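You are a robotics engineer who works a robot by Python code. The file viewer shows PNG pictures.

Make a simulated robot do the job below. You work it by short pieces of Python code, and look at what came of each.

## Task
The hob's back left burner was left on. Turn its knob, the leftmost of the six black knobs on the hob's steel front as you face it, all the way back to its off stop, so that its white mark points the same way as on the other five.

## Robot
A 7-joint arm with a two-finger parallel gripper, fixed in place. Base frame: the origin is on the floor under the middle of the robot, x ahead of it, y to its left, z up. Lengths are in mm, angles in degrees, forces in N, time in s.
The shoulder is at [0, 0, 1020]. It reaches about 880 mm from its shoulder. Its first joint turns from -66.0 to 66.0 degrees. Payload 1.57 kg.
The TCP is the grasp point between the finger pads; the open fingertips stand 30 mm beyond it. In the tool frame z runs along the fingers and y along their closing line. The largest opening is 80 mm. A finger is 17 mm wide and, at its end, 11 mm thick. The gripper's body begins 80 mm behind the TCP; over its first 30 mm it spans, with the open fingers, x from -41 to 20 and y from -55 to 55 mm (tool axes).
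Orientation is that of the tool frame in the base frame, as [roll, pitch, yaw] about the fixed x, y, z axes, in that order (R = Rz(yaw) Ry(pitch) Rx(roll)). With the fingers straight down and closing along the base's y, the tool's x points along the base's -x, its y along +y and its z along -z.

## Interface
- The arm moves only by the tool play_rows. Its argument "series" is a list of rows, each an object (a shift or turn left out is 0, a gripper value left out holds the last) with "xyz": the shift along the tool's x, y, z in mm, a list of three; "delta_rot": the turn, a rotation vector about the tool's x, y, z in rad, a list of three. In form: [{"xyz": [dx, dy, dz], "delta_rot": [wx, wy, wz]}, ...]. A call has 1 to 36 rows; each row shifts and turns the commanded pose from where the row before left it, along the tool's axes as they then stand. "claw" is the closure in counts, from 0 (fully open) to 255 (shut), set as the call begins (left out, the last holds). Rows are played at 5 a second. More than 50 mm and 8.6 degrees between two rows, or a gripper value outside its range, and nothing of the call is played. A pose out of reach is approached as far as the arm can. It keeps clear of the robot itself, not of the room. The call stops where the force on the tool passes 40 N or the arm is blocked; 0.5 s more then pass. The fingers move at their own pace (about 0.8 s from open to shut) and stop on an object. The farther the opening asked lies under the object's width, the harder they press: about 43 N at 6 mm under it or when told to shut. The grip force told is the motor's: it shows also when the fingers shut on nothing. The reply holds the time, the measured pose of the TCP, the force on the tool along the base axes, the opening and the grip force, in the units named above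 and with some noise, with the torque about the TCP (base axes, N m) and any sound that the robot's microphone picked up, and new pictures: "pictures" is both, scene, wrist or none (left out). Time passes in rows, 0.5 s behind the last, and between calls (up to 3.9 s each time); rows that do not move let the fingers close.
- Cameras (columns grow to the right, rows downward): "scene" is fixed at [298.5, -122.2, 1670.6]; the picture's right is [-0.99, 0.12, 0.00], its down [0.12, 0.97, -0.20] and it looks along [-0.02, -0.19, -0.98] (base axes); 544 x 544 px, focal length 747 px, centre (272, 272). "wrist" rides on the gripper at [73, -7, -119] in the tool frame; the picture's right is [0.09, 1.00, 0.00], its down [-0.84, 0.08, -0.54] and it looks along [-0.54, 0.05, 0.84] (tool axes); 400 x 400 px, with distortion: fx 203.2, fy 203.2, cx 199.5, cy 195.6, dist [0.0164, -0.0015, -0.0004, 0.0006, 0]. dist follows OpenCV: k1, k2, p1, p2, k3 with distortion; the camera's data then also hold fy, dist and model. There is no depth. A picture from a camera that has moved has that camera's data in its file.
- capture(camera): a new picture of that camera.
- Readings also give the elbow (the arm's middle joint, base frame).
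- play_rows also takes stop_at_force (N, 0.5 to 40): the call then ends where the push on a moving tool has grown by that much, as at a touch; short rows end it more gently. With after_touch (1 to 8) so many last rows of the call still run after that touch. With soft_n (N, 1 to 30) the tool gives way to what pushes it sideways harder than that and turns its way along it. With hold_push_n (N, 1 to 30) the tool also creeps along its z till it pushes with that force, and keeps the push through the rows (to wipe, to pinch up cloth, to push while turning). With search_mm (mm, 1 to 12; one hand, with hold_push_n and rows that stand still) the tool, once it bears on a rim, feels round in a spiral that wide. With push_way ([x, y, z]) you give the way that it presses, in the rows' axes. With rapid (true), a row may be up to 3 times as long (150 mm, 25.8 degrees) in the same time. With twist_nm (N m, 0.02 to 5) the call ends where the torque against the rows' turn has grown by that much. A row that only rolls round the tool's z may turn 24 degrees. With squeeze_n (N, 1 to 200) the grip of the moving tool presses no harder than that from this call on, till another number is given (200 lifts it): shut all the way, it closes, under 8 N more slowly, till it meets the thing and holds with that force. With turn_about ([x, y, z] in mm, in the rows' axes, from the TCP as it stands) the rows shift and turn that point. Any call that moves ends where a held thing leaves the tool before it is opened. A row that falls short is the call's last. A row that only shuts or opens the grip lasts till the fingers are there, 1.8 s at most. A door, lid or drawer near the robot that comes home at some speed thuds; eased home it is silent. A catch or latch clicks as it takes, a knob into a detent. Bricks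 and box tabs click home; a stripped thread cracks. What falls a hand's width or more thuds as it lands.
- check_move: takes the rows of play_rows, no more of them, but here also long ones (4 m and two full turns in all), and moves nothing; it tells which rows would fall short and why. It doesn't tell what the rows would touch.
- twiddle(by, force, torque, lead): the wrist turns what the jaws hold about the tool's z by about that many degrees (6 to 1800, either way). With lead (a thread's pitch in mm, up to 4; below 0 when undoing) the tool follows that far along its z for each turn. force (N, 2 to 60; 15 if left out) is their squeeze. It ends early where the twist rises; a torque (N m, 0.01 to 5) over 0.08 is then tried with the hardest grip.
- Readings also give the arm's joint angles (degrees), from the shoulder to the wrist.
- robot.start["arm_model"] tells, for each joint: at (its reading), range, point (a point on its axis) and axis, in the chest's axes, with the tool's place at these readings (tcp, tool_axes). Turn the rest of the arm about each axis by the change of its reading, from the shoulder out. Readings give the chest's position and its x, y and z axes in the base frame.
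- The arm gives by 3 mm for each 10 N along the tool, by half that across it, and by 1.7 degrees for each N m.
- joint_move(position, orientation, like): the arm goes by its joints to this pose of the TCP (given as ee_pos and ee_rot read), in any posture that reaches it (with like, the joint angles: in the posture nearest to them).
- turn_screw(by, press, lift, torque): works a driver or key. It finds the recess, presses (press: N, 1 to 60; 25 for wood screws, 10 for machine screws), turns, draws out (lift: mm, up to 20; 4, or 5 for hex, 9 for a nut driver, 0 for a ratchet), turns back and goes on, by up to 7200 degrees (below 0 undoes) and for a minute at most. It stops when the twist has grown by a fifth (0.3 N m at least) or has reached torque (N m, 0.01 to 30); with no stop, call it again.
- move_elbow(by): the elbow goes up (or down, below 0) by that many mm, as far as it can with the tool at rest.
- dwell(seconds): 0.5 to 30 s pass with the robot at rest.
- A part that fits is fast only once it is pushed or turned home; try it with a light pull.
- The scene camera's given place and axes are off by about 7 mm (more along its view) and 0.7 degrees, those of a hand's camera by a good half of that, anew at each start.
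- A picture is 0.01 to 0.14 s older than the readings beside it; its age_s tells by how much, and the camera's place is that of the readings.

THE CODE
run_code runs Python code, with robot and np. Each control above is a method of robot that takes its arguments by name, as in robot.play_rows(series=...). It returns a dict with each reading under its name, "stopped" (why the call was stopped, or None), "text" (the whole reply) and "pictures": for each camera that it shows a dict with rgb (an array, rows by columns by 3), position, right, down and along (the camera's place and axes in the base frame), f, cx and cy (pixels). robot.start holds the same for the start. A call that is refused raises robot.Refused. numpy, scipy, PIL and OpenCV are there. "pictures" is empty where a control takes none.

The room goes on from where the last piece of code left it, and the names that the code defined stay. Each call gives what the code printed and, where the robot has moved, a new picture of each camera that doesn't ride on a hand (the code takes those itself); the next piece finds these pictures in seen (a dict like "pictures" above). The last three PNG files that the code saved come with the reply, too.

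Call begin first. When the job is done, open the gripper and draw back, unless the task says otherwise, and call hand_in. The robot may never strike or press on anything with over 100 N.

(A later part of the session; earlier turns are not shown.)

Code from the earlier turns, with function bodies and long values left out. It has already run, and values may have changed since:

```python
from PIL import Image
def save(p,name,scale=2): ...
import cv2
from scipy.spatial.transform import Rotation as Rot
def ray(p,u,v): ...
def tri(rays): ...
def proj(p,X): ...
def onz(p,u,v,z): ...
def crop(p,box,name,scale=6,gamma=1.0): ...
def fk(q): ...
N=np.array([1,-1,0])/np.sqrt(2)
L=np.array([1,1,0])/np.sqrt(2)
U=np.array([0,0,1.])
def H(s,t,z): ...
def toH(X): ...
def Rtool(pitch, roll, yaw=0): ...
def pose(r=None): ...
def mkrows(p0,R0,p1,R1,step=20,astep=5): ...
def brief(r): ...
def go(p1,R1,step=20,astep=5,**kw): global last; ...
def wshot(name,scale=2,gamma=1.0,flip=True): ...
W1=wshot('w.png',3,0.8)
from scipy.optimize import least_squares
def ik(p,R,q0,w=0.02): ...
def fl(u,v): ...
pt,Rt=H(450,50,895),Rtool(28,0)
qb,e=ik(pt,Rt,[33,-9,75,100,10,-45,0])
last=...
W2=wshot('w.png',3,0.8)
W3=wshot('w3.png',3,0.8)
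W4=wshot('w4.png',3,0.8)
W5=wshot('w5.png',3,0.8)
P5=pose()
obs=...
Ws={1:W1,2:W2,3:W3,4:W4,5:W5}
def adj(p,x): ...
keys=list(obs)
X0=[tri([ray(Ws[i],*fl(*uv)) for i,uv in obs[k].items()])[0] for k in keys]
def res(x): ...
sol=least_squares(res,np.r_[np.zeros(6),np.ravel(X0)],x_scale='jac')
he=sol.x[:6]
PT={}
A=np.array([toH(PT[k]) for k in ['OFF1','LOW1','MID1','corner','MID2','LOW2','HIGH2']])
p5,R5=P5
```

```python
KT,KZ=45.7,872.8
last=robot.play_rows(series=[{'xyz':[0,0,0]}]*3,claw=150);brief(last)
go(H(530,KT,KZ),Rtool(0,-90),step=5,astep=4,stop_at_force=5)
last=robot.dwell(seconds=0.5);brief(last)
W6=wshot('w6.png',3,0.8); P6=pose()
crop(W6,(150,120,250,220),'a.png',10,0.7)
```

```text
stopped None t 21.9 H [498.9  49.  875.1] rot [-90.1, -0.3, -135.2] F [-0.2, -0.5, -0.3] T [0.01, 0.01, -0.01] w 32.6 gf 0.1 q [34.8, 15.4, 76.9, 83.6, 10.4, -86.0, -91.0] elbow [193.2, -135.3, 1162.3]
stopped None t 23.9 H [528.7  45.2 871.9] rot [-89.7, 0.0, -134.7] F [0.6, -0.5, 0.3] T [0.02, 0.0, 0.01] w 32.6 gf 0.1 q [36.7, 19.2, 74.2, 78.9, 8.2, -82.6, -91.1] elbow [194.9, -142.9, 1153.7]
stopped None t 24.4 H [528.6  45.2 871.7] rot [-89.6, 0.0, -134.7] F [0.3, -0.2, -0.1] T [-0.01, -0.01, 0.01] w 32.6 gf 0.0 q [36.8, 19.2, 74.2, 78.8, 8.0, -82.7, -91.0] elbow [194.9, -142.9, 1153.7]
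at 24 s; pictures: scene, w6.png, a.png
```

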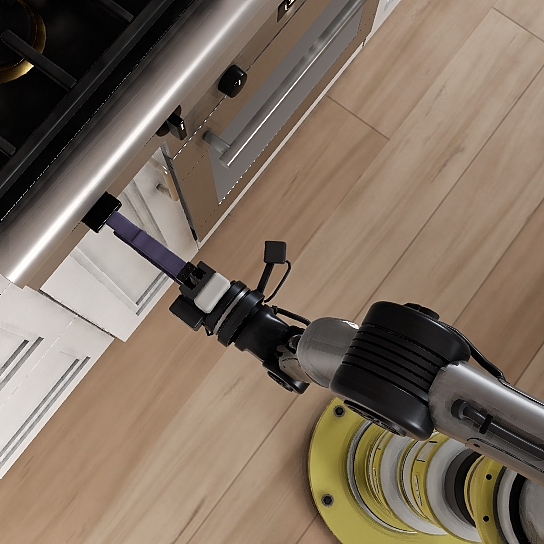

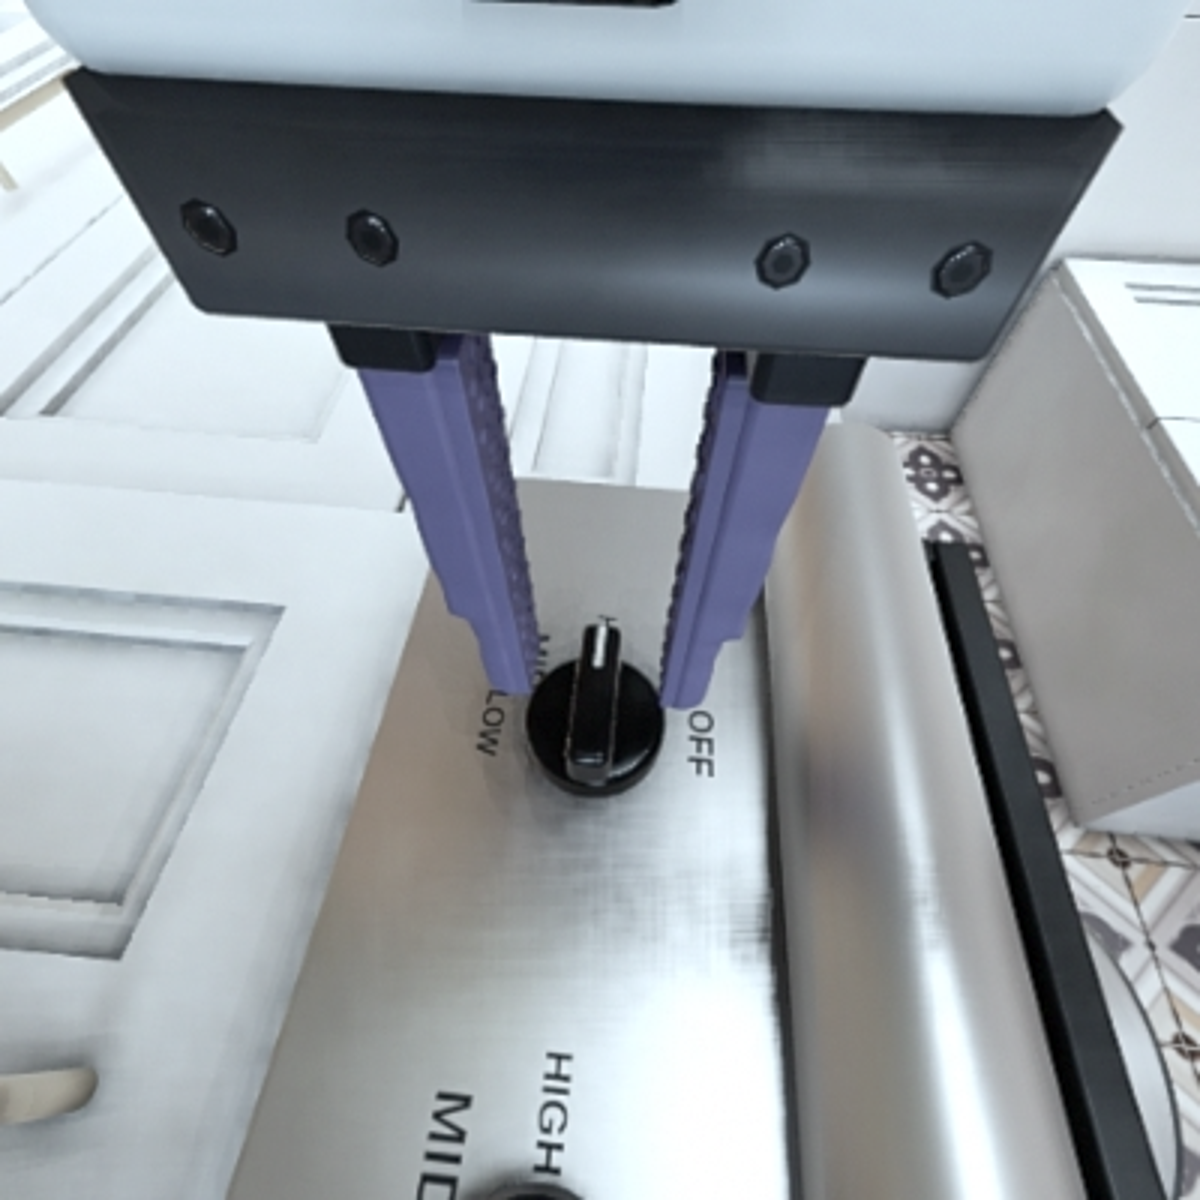

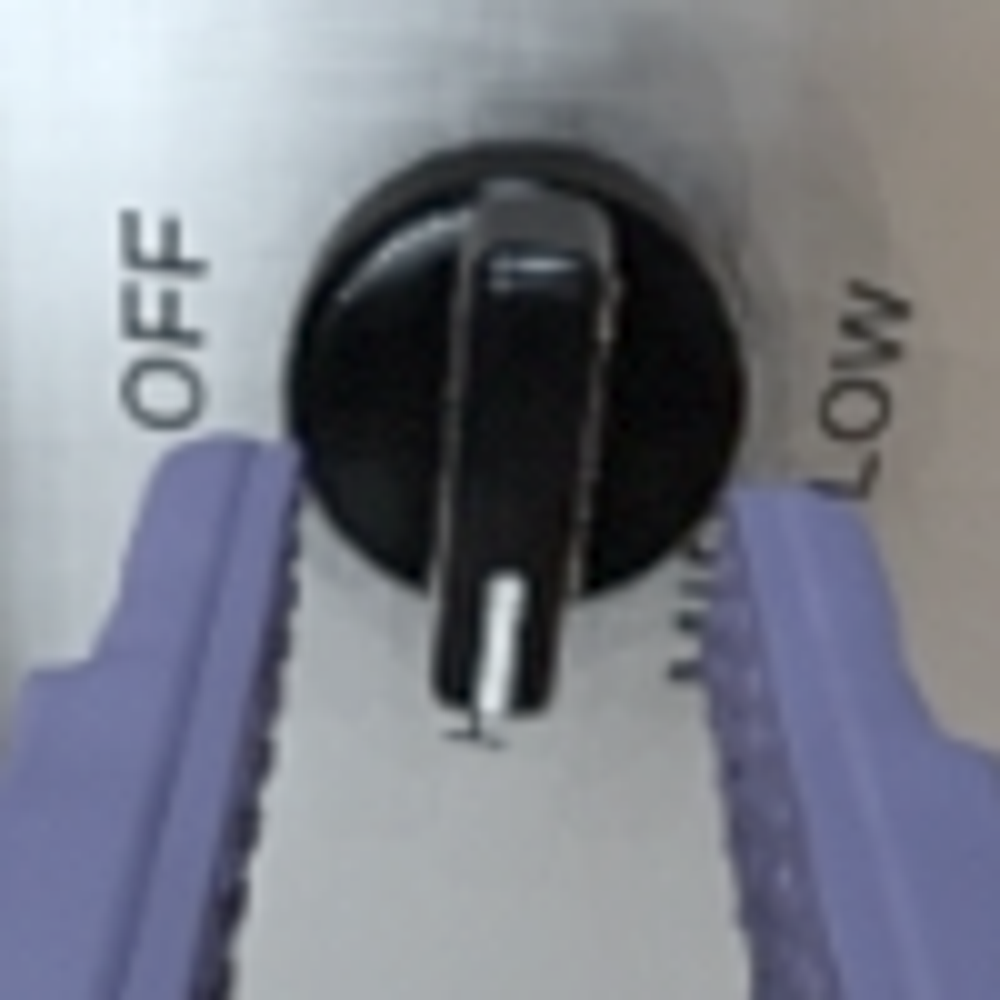

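```python
go(H(553,KT,KZ-0.3),Rtool(0,-90),step=3,astep=4,stop_at_force=4)
last=robot.dwell(seconds=0.5);brief(last)
W7=wshot('w7.png',3,0.8); P7=pose()
S=robot.capture(camera='scene')['pictures']['scene']
crop(S,(60,170,180,290),'a.png',8,0.6)
```

```text
stopped None t 26.6 H [555.1  44.8 872.2] rot [-90.1, 0.1, -135.1] F [0.6, -0.2, 0.0] T [-0.03, -0.01, -0.02] w 32.6 gf 0.0 q [37.3, 21.8, 71.4, 75.5, 8.0, -78.8, -91.4] elbow [199.4, -149.1, 1154.3]
stopped None t 27.1 H [555.   44.8 872.3] rot [-90.1, 0.1, -135.1] F [-0.8, 0.0, 0.8] T [0.02, -0.04, 0.04] w 32.6 gf 0.1 q [37.3, 21.8, 71.4, 75.6, 8.0, -78.8, -91.4] elbow [199.4, -149.1, 1154.3]
at 27 s; pictures: scene, w7.png, a.png
```

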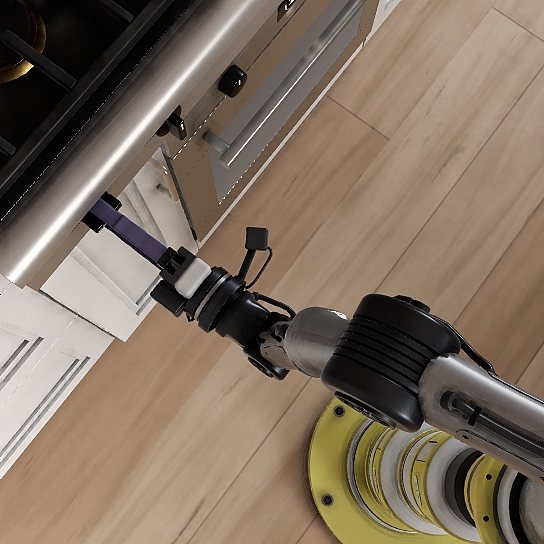

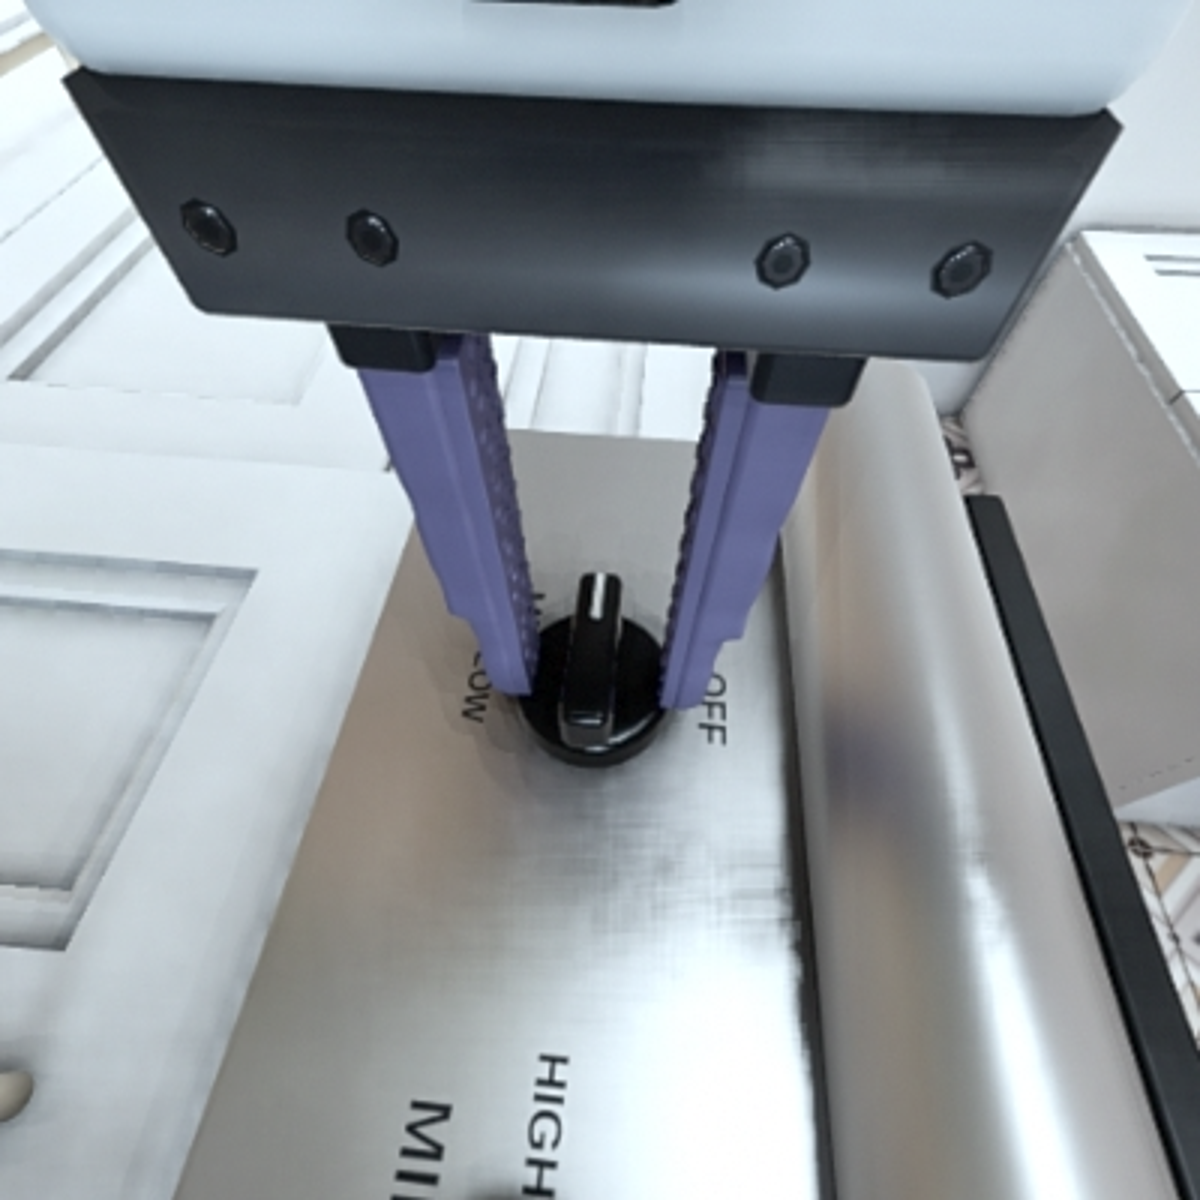

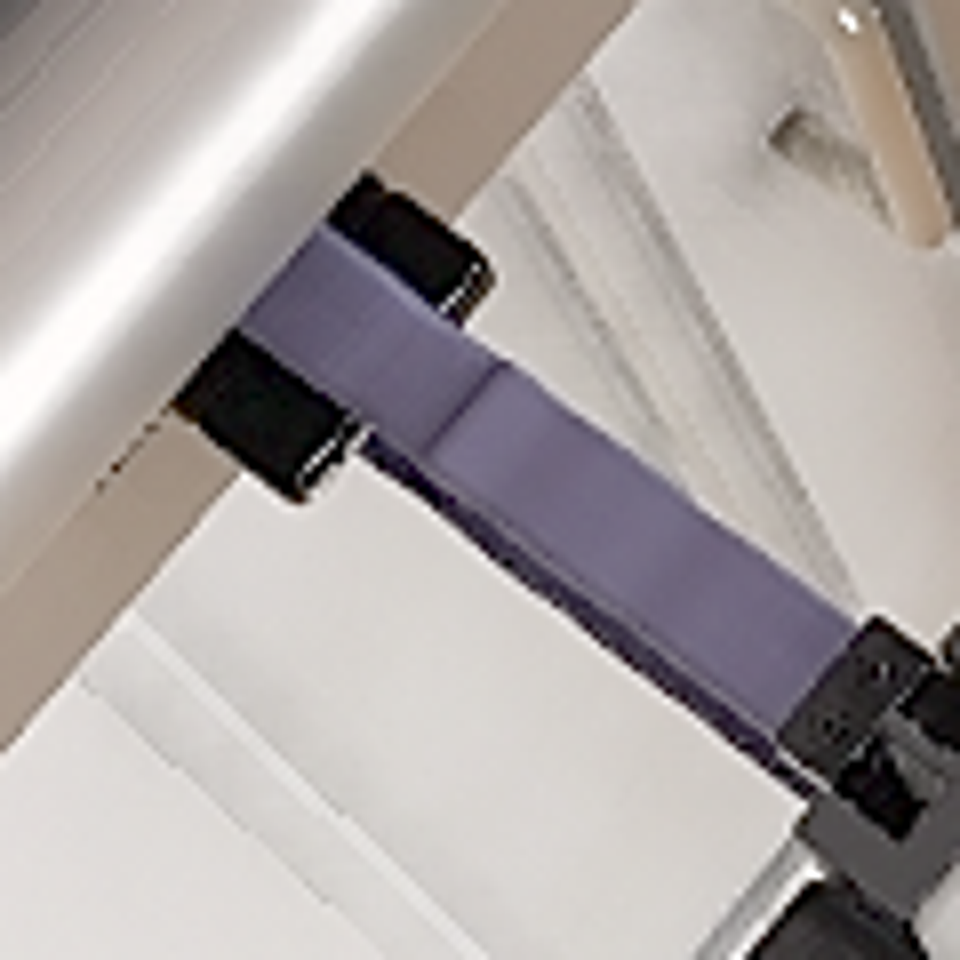

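```python
last=robot.play_rows(series=[{'xyz':[-0.8,0,-1.0]},{'xyz':[0,0,0]}]);brief(last)
last=robot.play_rows(series=[{'xyz':[0,0,0]}]*8,claw=255,squeeze_n=25);brief(last);print(last['text'])
W8=wshot('w8.png',3,0.8)
```

```text
stopped None t 27.5 H [554.2  45.3 871.7] rot [-90.1, 0.1, -135.1] F [1.2, 0.6, -0.1] T [-0.01, 0.03, 0.0] w 32.6 gf 0.0 q [37.1, 21.7, 71.5, 75.6, 8.1, -78.9, -91.4] elbow [199.4, -149.1, 1154.3]
stopped None t 30.3 H [553.   45.9 872.9] rot [-90.3, 0.1, -135.1] F [-2.1, -1.3, -0.9] T [-0.06, -0.08, 0.01] w 11.8 gf 25.7 q [37.1, 21.8, 71.5, 75.7, 8.2, -78.8, -91.5] elbow [200.1, -152.2, 1153.3]
t: 30.3
ee_pos: [423.5, -358.6, 872.9]
ee_rot: [-90.3, 0.1, -135.1]
ft_force: [-2.1, -1.3, -0.9]
mean force: [-1.29, -0.53, -0.37]
wrist_torque: [-0.06, -0.08, 0.01]
grip_width: 11.8
grip_force: 25.7
joint angles: [37.1, 21.8, 71.5, 75.7, 8.2, -78.8, -91.5]
elbow: [200.1, -152.2, 1153.3]
joints allow a turn about the tool's z of: [260.0, -80.0]
chest position: [0.0, -0.2, 1019.3]
chest axes: [[1.0, 0.0, 0.0], [0.0, 1.0, 0.0001], [0.0, -0.0001, 1.0]]
at 30 s; pictures: scene, w8.png
```

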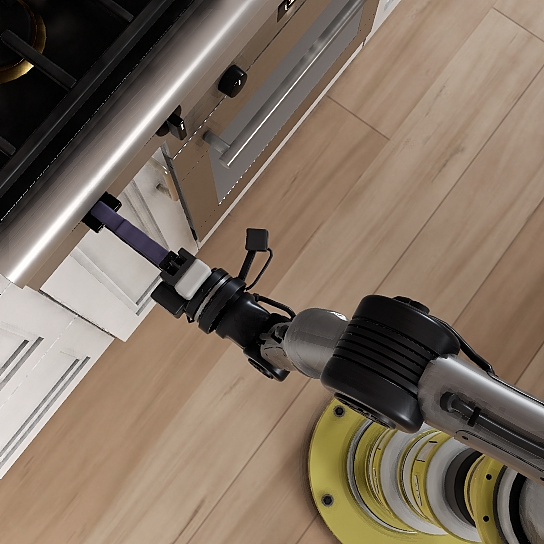

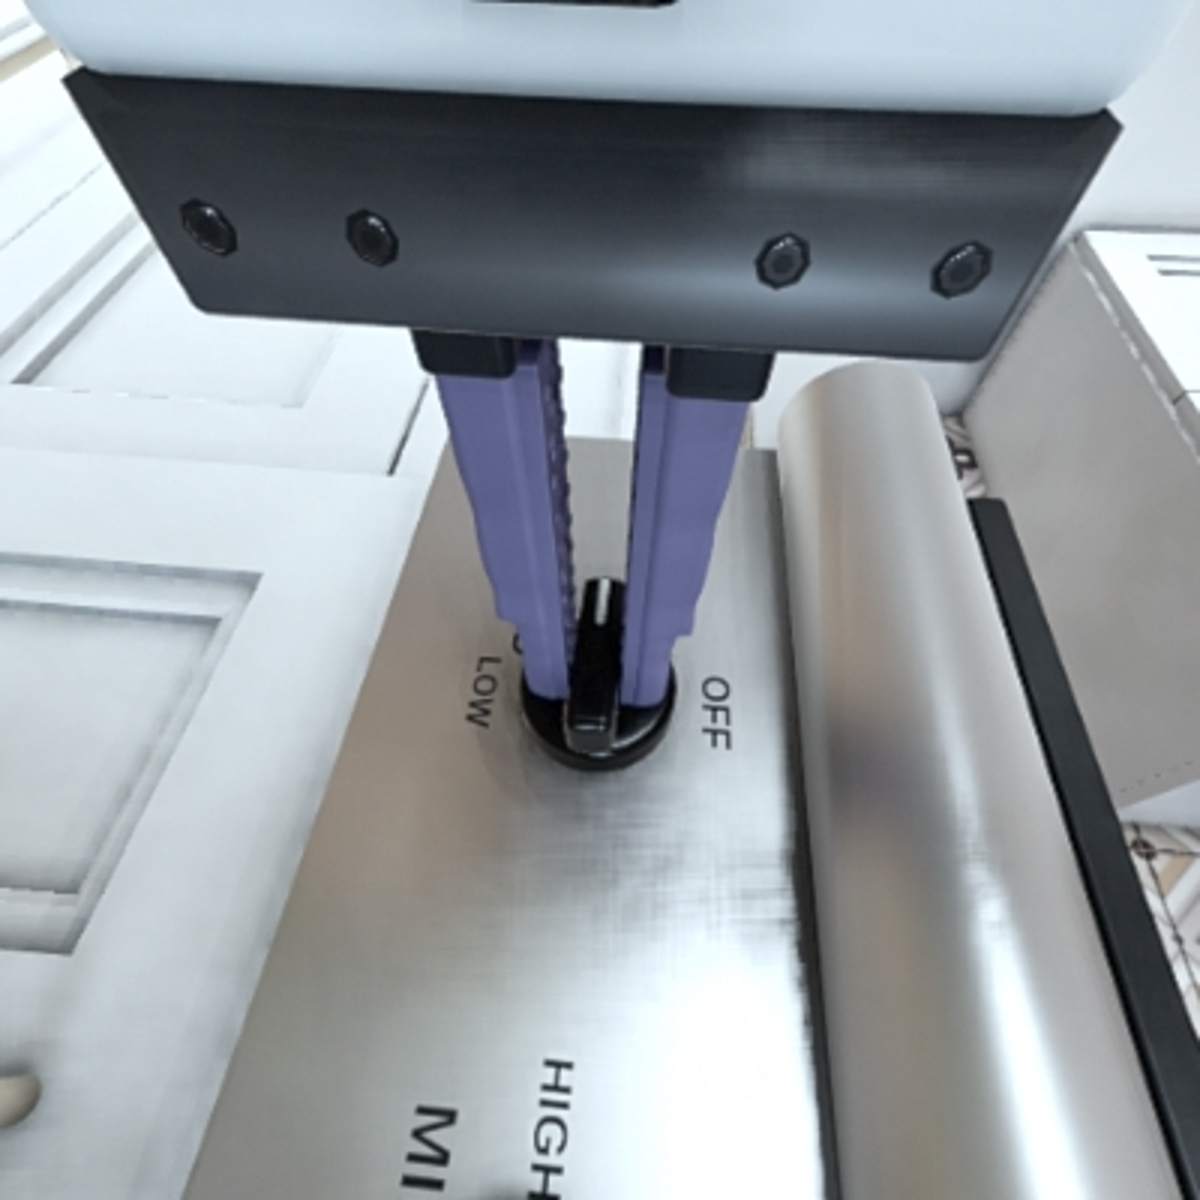

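```python
def rollof(r=None):
    p,R=pose(r);x=R[:,0];return np.degrees(np.arctan2(x@L,-x@U))
def turn(deg,step=2,tw=0.3):
    global last
    n=int(np.ceil(abs(deg)/step))
    last=robot.play_rows(series=[{'delta_rot':[0,0,np.radians(deg/n)]}]*n,twist_nm=tw)
    brief(last);print('  roll',round(rollof(),1),'twist',round(float(np.array(last['wrist_torque'])@N),3),[l for l in last['text'].split('\n') if 'sound' in l or 'click' in l or 'stop' in l])
turn(30)
print(last['text'])
W9=wshot('w9.png',2,0.8)
```

```text
stopped None t 34.0 H [553.   45.7 873.3] rot [-90.2, 30.0, -135.1] F [1.7, -1.4, -1.1] T [-0.02, -0.03, 0.01] w 11.8 gf 26.1 q [37.1, 21.2, 72.3, 75.0, 8.0, -78.5, -61.6] elbow [199.8, -150.7, 1151.8]
  roll -60.0 twist 0.007 []
t: 34.0
ee_pos: [423.4, -358.7, 873.3]
ee_rot: [-90.2, 30.0, -135.1]
ft_force: [1.7, -1.4, -1.1]
wrist_torque: [-0.02, -0.03, 0.01]
grip_width: 11.8
grip_force: 26.1
joint angles: [37.1, 21.2, 72.3, 75.0, 8.0, -78.5, -61.6]
elbow: [199.8, -150.7, 1151.8]
joints allow a turn about the tool's z of: [230.0, -110.0]
chest position: [0.1, -0.2, 1019.3]
chest axes: [[1.0, 0.0, -0.0001], [0.0, 1.0, 0.0001], [0.0001, -0.0001, 1.0]]
at 34 s; pictures: scene, w9.png
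```

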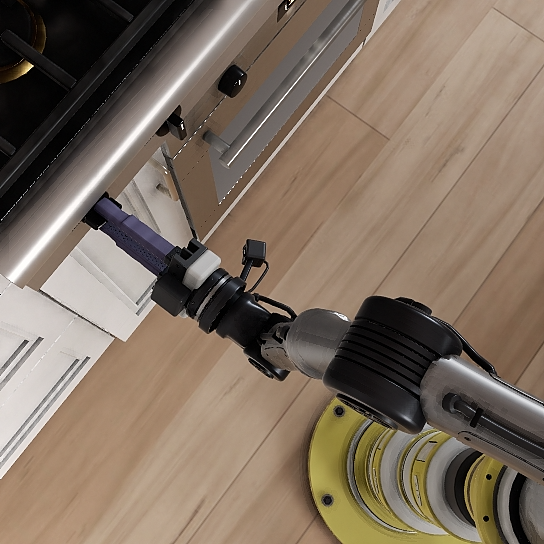

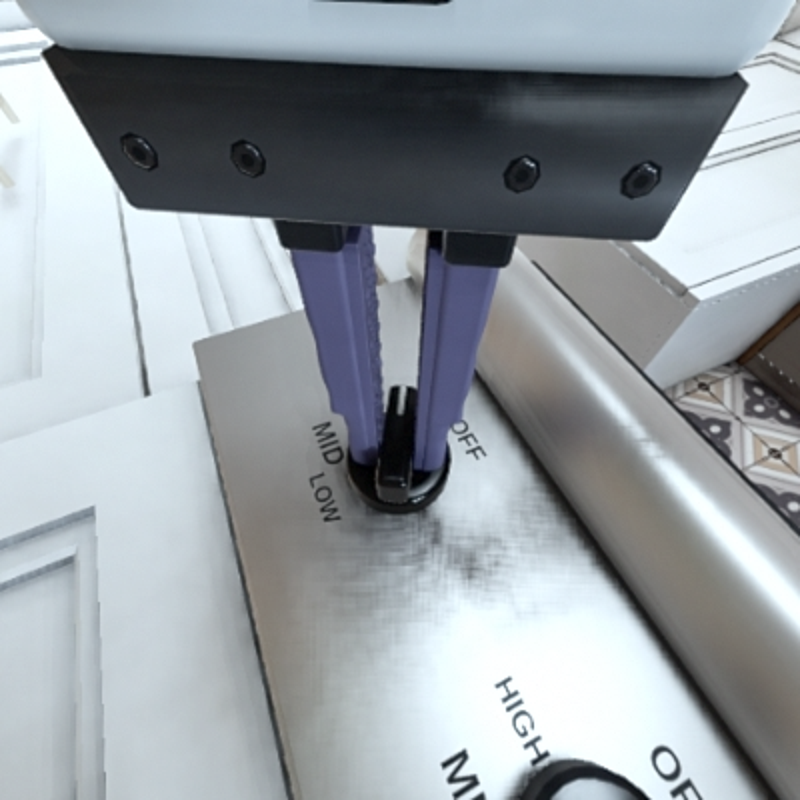

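```python
turn(52,2,0.25)
print(last['text'])
W10=wshot('w10.png',2,0.8)
```

```text
stopped None t 39.5 H [554.1  45.4 872.7] rot [-92.7, 82.0, -137.7] F [-2.4, -3.0, -1.5] T [0.04, 0.08, 0.07] w 11.8 gf 26.6 q [37.2, 20.2, 73.7, 74.0, 8.1, -77.6, -9.7] elbow [193.4, -148.7, 1151.7]
  roll -8.0 twist -0.028 []
t: 39.5
ee_pos: [423.9, -359.7, 872.7]
ee_rot: [-92.7, 82.0, -137.7]
ft_force: [-2.4, -3.0, -1.5]
wrist_torque: [0.04, 0.08, 0.07]
grip_width: 11.8
grip_force: 26.6
joint angles: [37.2, 20.2, 73.7, 74.0, 8.1, -77.6, -9.7]
elbow: [193.4, -148.7, 1151.7]
joints allow a turn about the tool's z of: [180.0, -160.0]
chest position: [0.0, -0.2, 1019.3]
chest axes: [[1.0, 0.0, 0.0], [0.0, 1.0, 0.0001], [0.0, -0.0001, 1.0]]
at 40 s; pictures: scene, w10.png
```

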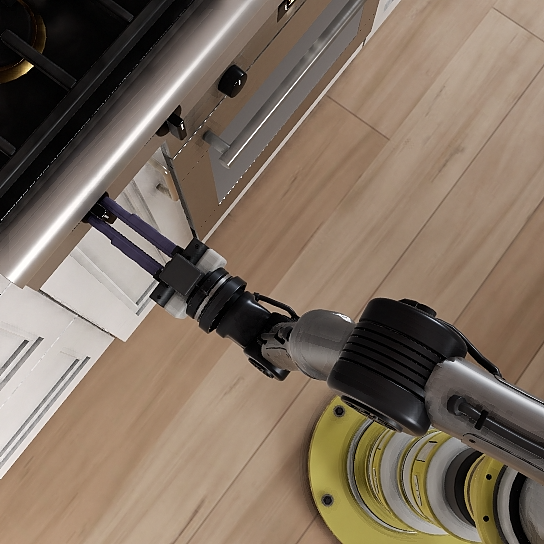

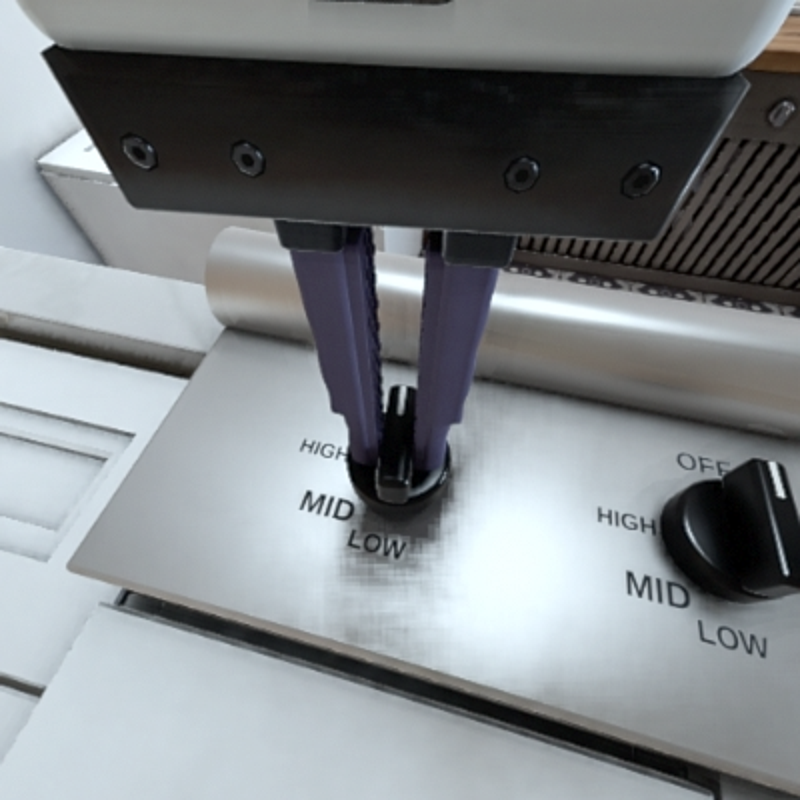

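```python
turn(12,0.5,0.15)
print(last['text'])
d=robot.dwell(seconds=1);print(d['text'])
W11=wshot('w11.png',3,0.8)
```

```text
stopped stopped in row 19: the torque grew by the amount asked; the commanded pose is now the measured one t 43.6 H [554.1  45.3 872.8] rot [168.4, 89.5, 123.4] F [-0.5, 0.0, -0.1] T [0.06, 0.05, 0.0] w 11.8 gf 26.1 q [37.3, 20.0, 73.9, 73.9, 7.9, -77.4, -1.6] elbow [193.4, -148.7, 1151.7]
  roll 0.1 twist 0.007 ['heard: click', 'stopped in row 19: the torque grew by the amount asked; the commanded pose is now the measured one']
t: 43.6
ee_pos: [423.8, -359.8, 872.8]
ee_rot: [168.4, 89.5, 123.4]
ft_force: [-0.5, 0.0, -0.1]
wrist_torque: [0.06, 0.05, 0.0]
grip_width: 11.8
grip_force: 26.1
joint angles: [37.3, 20.0, 73.9, 73.9, 7.9, -77.4, -1.6]
elbow: [193.4, -148.7, 1151.7]
joints allow a turn about the tool's z of: [170.0, -170.0]
chest position: [0.0, -0.1, 1019.3]
chest axes: [[1.0, 0.0, 0.0], [0.0, 1.0, 0.0], [0.0, 0.0, 1.0]]
heard: click
stopped in row 19: the torque grew by the amount asked; the commanded pose is now the measured one
t: 44.6
ee_pos: [423.8, -359.8, 872.8]
ee_rot: [169.4, 89.6, 124.4]
ft_force: [-0.3, -0.4, 0.5]
mean force: [-0.94, 0.02, -0.38]
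wrist_torque: [0.03, 0.07, 0.02]
grip_width: 11.8
grip_force: 26.1
joint angles: [37.3, 20.0, 73.9, 73.9, 7.9, -77.4, -1.6]
elbow: [193.4, -148.7, 1151.7]
chest position: [0.0, -0.1, 1019.3]
chest axes: [[1.0, 0.0, 0.0], [0.0, 1.0, 0.0], [0.0, 0.0, 1.0]]
at 45 s; pictures: scene, w11.png
```

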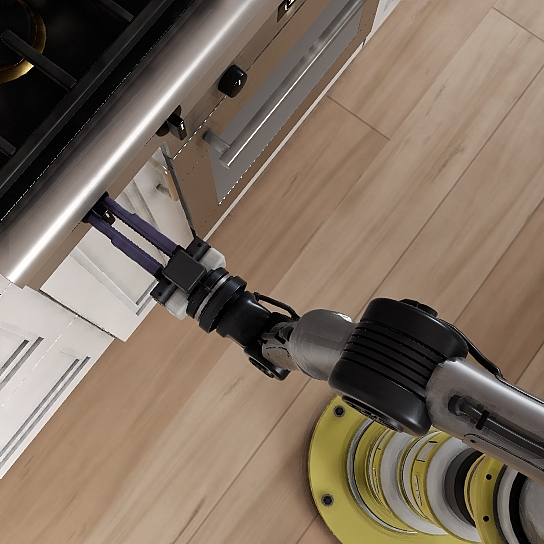

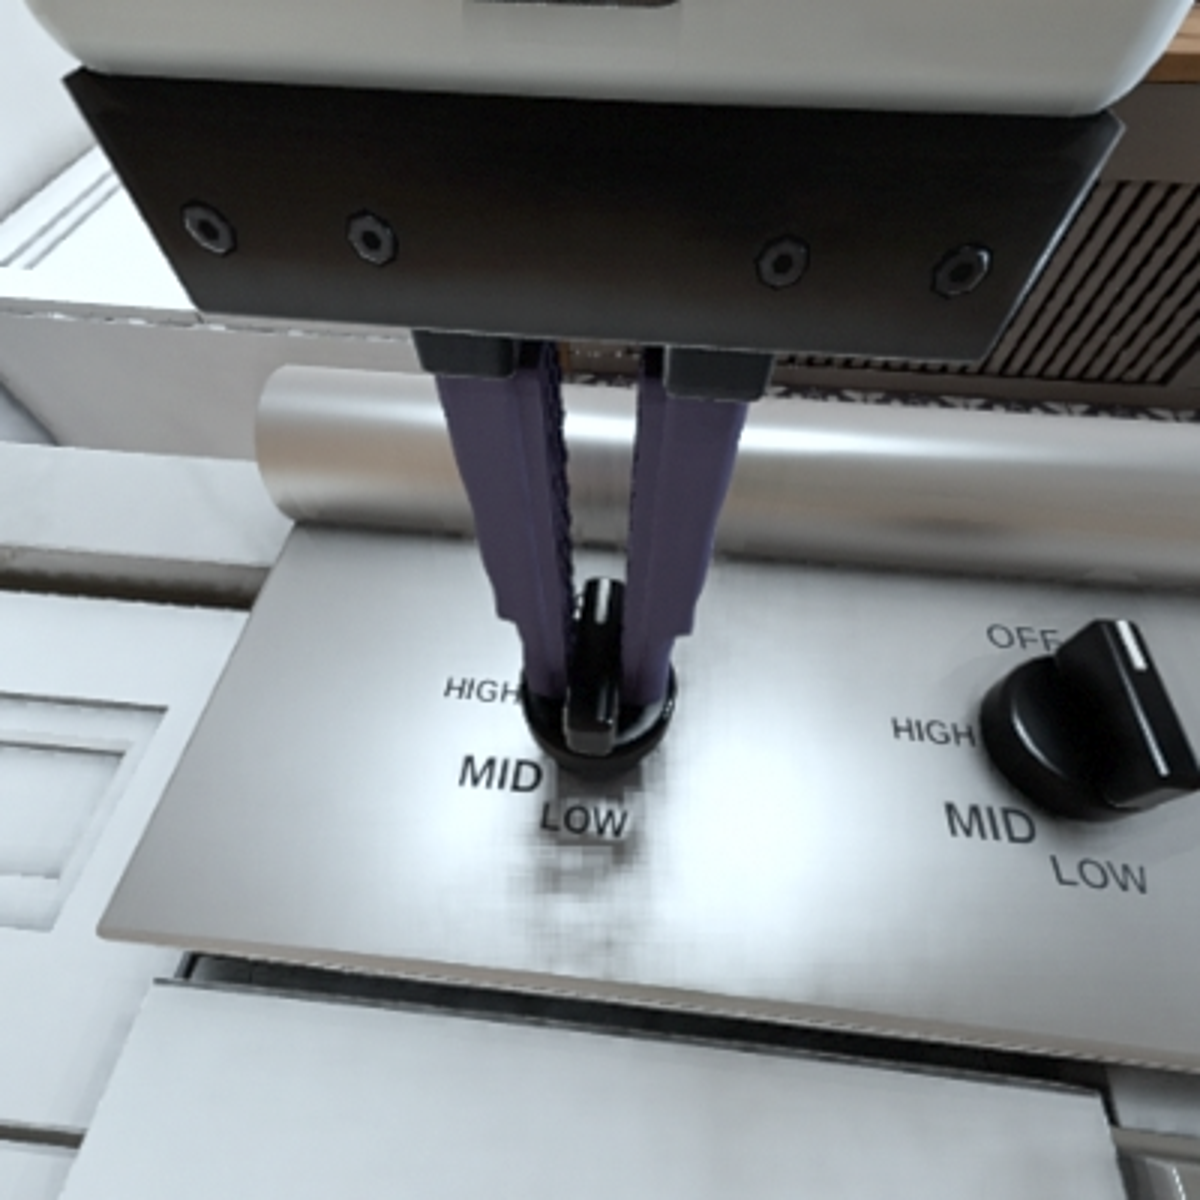

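```python
turn(3,0.25,0.18)
```

```text
stopped stopped in row 4: the torque grew by the amount asked; the commanded pose is now the measured one t 45.6 H [554.1  45.3 872.8] rot [166.6, 89.5, 121.8] F [-0.7, -0.5, 0.1] T [-0.05, 0.0, 0.05] w 11.8 gf 26.3 q [37.3, 20.0, 73.9, 73.9, 7.9, -77.4, -1.6] elbow [193.4, -148.7, 1151.7]
  roll 0.1 twist -0.035 ['stopped in row 4: the torque grew by the amount asked; the commanded pose is now the measured one']
at 46 s; pictures: scene
```

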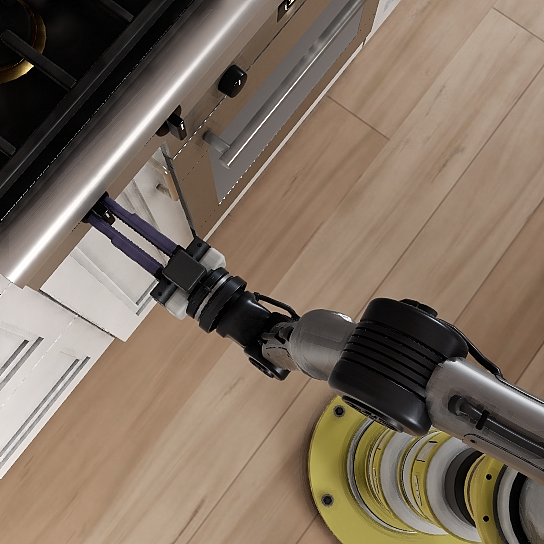

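```python
last=robot.play_rows(series=[{'xyz':[0,0,0]}]*5,claw=140);brief(last)
last=robot.play_rows(series=[{'xyz':[0,0,-6]}]*10,stop_at_force=5);brief(last)
last=robot.play_rows(series=[{'xyz':[0,0,0]}]*4,claw=0);brief(last)
go(H(450,-10,895),Rtool(30,0),step=10,astep=3)
last=robot.dwell(seconds=2);print(last['text'])
W12=wshot('w12.png',3,0.8)
S=robot.capture(camera='scene')['pictures']['scene']
crop(S,(60,70,220,250),'a.png',6,0.6)
```

```text
stopped None t 47.6 H [553.4  45.7 872.1] rot [166.2, 89.5, 121.3] F [0.1, -0.5, 0.2] T [0.03, -0.02, 0.01] w 35.9 gf 0.0 q [37.3, 20.2, 73.9, 73.7, 7.9, -77.5, -1.6] elbow [193.4, -148.7, 1151.7]
stopped None t 50.4 H [493.5  45.2 873.5] rot [167.0, 89.6, 122.0] F [0.1, 1.2, 0.5] T [-0.05, -0.01, 0.0] w 35.9 gf 0.1 q [35.7, 13.0, 80.0, 82.6, 9.3, -85.2, -0.6] elbow [183.0, -132.9, 1161.7]
stopped None t 51.8 H [493.5  45.2 873.5] rot [167.1, 89.4, 122.1] F [-0.5, -0.4, -1.0] T [-0.02, 0.01, 0.0] w 80.0 gf 0.1 q [35.7, 13.0, 80.0, 82.6, 9.3, -85.2, -0.6] elbow [183.0, -132.9, 1161.7]
stopped None t 54.1 H [450.1 -10.9 893.3] rot [180.0, 60.5, 135.3] F [-0.2, 0.0, 0.1] T [0.02, 0.0, 0.0] w 80.0 gf 0.0 q [47.6, -5.3, 63.9, 106.5, -3.4, -45.5, 1.0] elbow [103.3, -116.3, 1274.4]
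t: 56.1
ee_pos: [310.7, -326.0, 893.2]
ee_rot: [180.0, 60.5, 135.2]
ft_force: [0.3, 0.8, 0.1]
mean force: [-0.12, -0.15, -0.05]
wrist_torque: [0.03, 0.01, 0.0]
grip_width: 80.0
grip_force: 0.1
joint angles: [47.5, -5.2, 63.9, 106.4, -3.3, -45.6, 1.0]
elbow: [103.3, -116.3, 1274.4]
chest position: [0.0, -0.1, 1019.3]
chest axes: [[1.0, 0.0, 0.0], [0.0, 1.0, 0.0], [0.0, 0.0, 1.0]]
at 56 s; pictures: scene, w12.png, a.png
```

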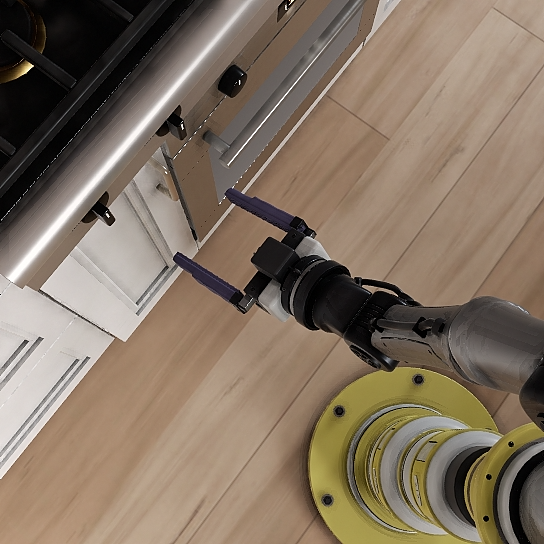

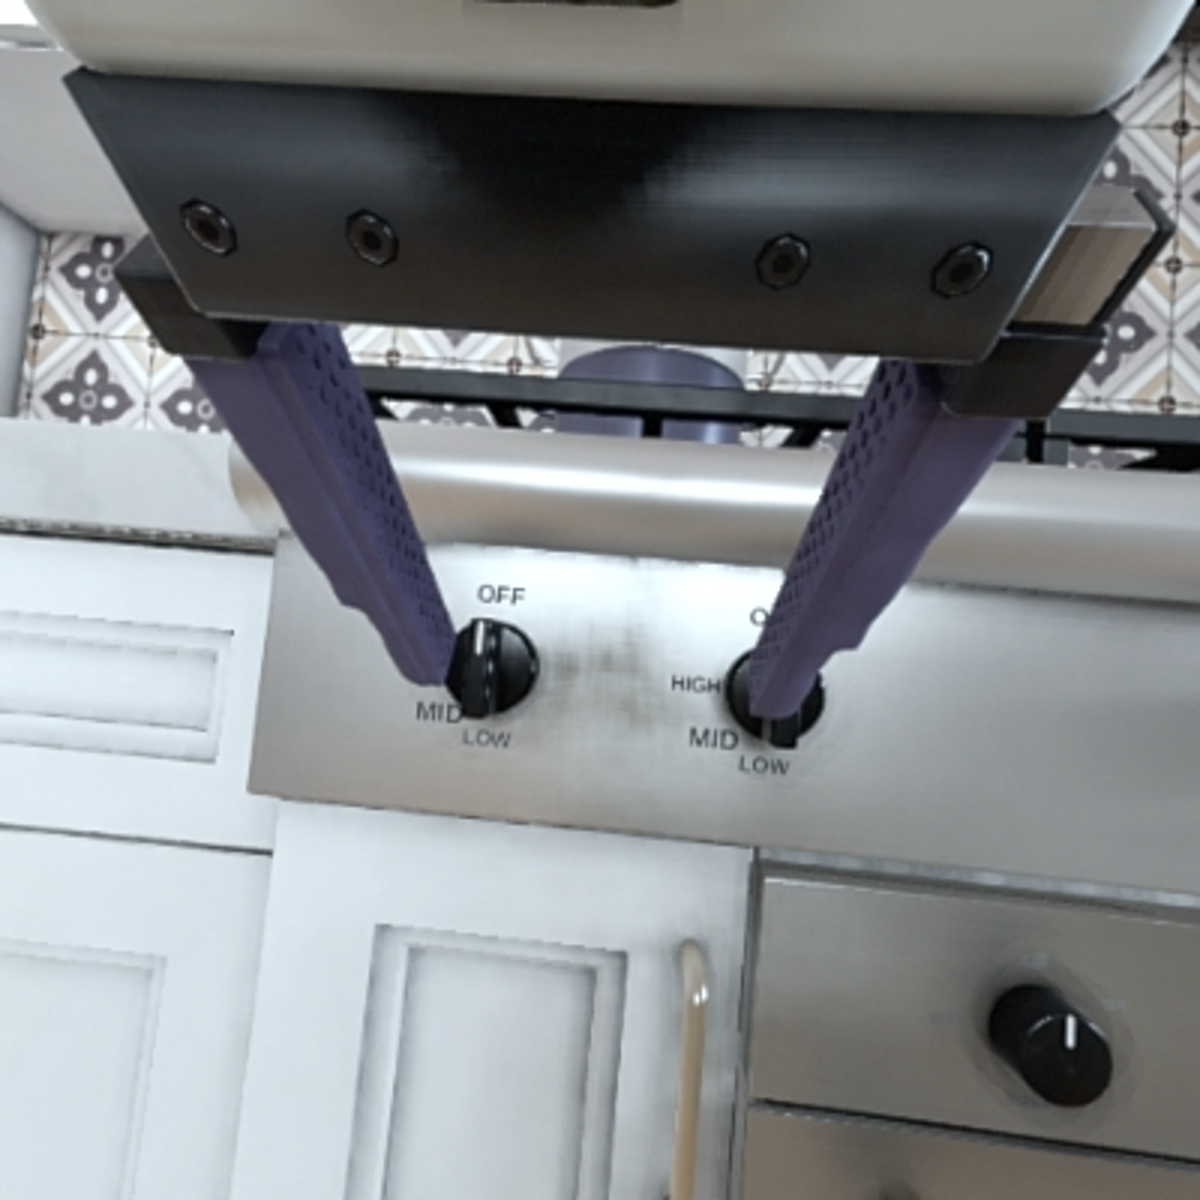

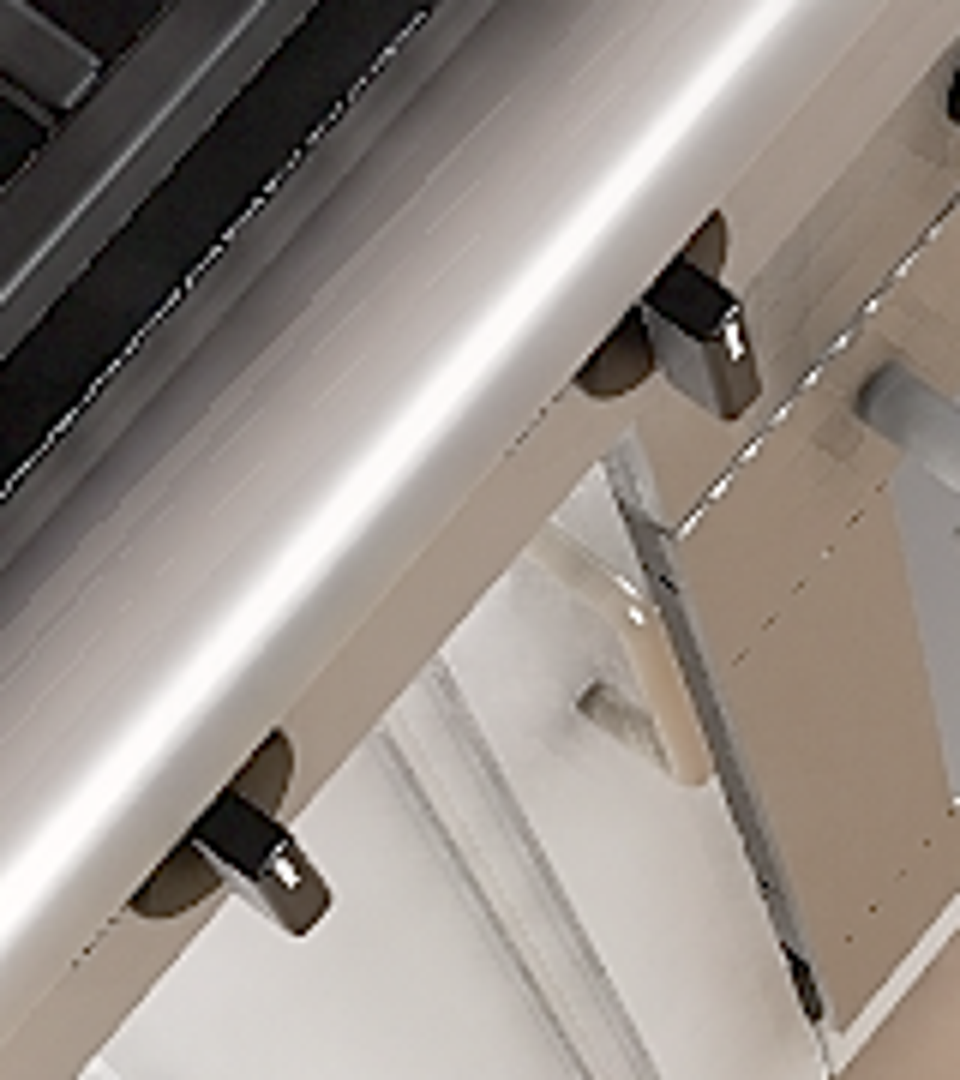

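```python
go(H(450,-10,925),Rtool(30,0),step=10,astep=3)
last=robot.dwell(seconds=1)
W13=wshot('w13.png',3,0.8)
q=adj(W13,he)
ts=np.arange(90,-130,-0.2);zs=np.arange(915,830,-0.2)
T,Z=np.meshgrid(ts,zs)
X=565.0*N+T[...,None]*L+Z[...,None]*U
d=X-q['position'];c=np.stack([d@q['right'],d@q['down'],d@q['along']],-1)
x,y=c[...,0]/c[...,2],c[...,1]/c[...,2];k1,k2,p1,p2,k3=q['dist'];rr=x*x+y*y;f=1+k1*rr+k2*rr*rr
u=q['cx']+q['f']*(x*f+2*p1*x*y+p2*(rr+2*x*x));v=q['cy']+q['f']*(y*f+p1*(rr+2*y*y)+2*p2*x*y)
rect=cv2.remap(np.asarray(W13['rgb']).astype(np.uint8),u.astype(np.float32),v.astype(np.float32),cv2.INTER_CUBIC)
Image.fromarray(rect).save('rect.png')
g=rect.mean(-1)
for tc in (45.7,-84):
    m=(abs(T-tc)<4)&(Z>877)&(Z<892)
    w=np.where(m,np.clip(g-100,0,None),0)
    P=np.c_[T[m],Z[m]];ww=w[m];mu=(P*ww[:,None]).sum(0)/ww.sum();C=((P-mu).T*ww)@(P-mu)/ww.sum()
    e=np.linalg.eigh(C)[1][:,1];e*=np.sign(e[1]);print(mu.round(1),np.degrees(np.arctan2(e[0],e[1])).round(1))
```

```text
stopped None t 57.3 H [449.2 -10.3 925. ] rot [179.9, 59.8, 134.6] F [-0.2, 1.0, 0.2] T [0.02, 0.0, -0.02] w 80.0 gf 0.1 q [46.9, -9.5, 59.6, 109.4, -2.3, -39.2, 1.0] elbow [88.0, -93.5, 1297.9]
[ 45.  885.7] 1.4
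[-84.5 886.4] 0.8
at 58 s; pictures: scene, w13.png, rect.png
```

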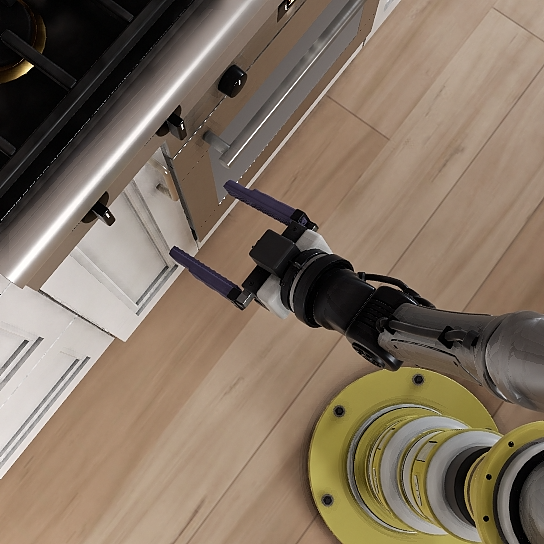

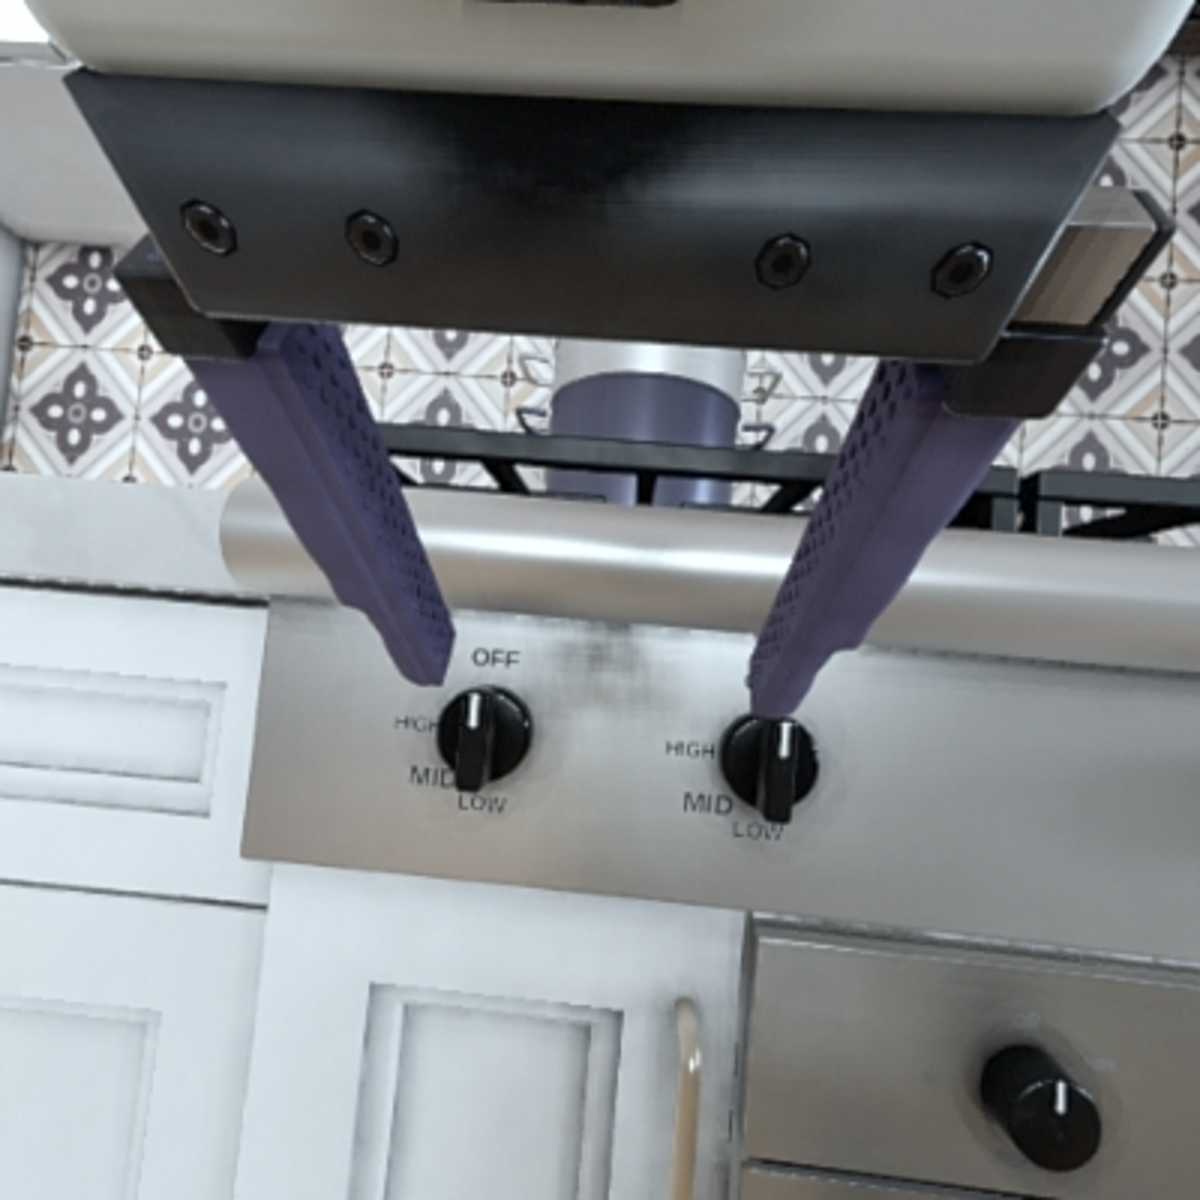

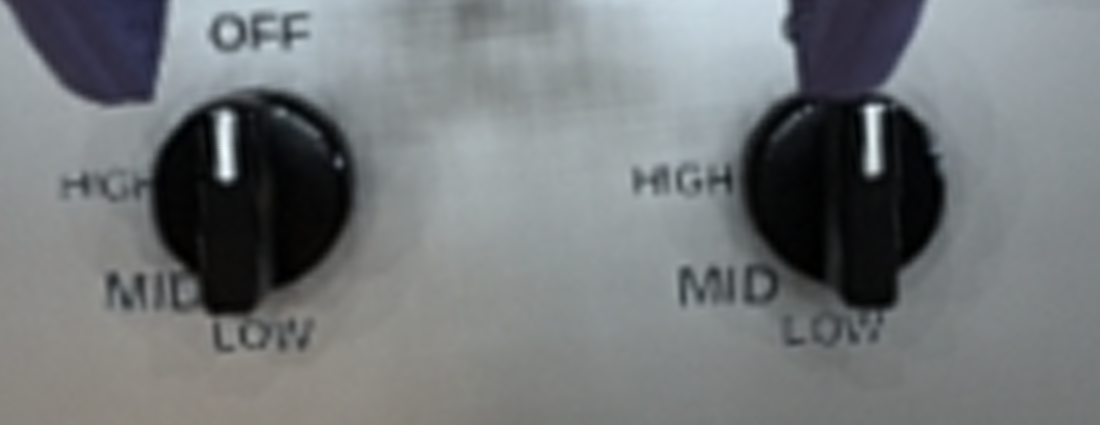

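Request:
hand_in()

```text
Handed in.
```

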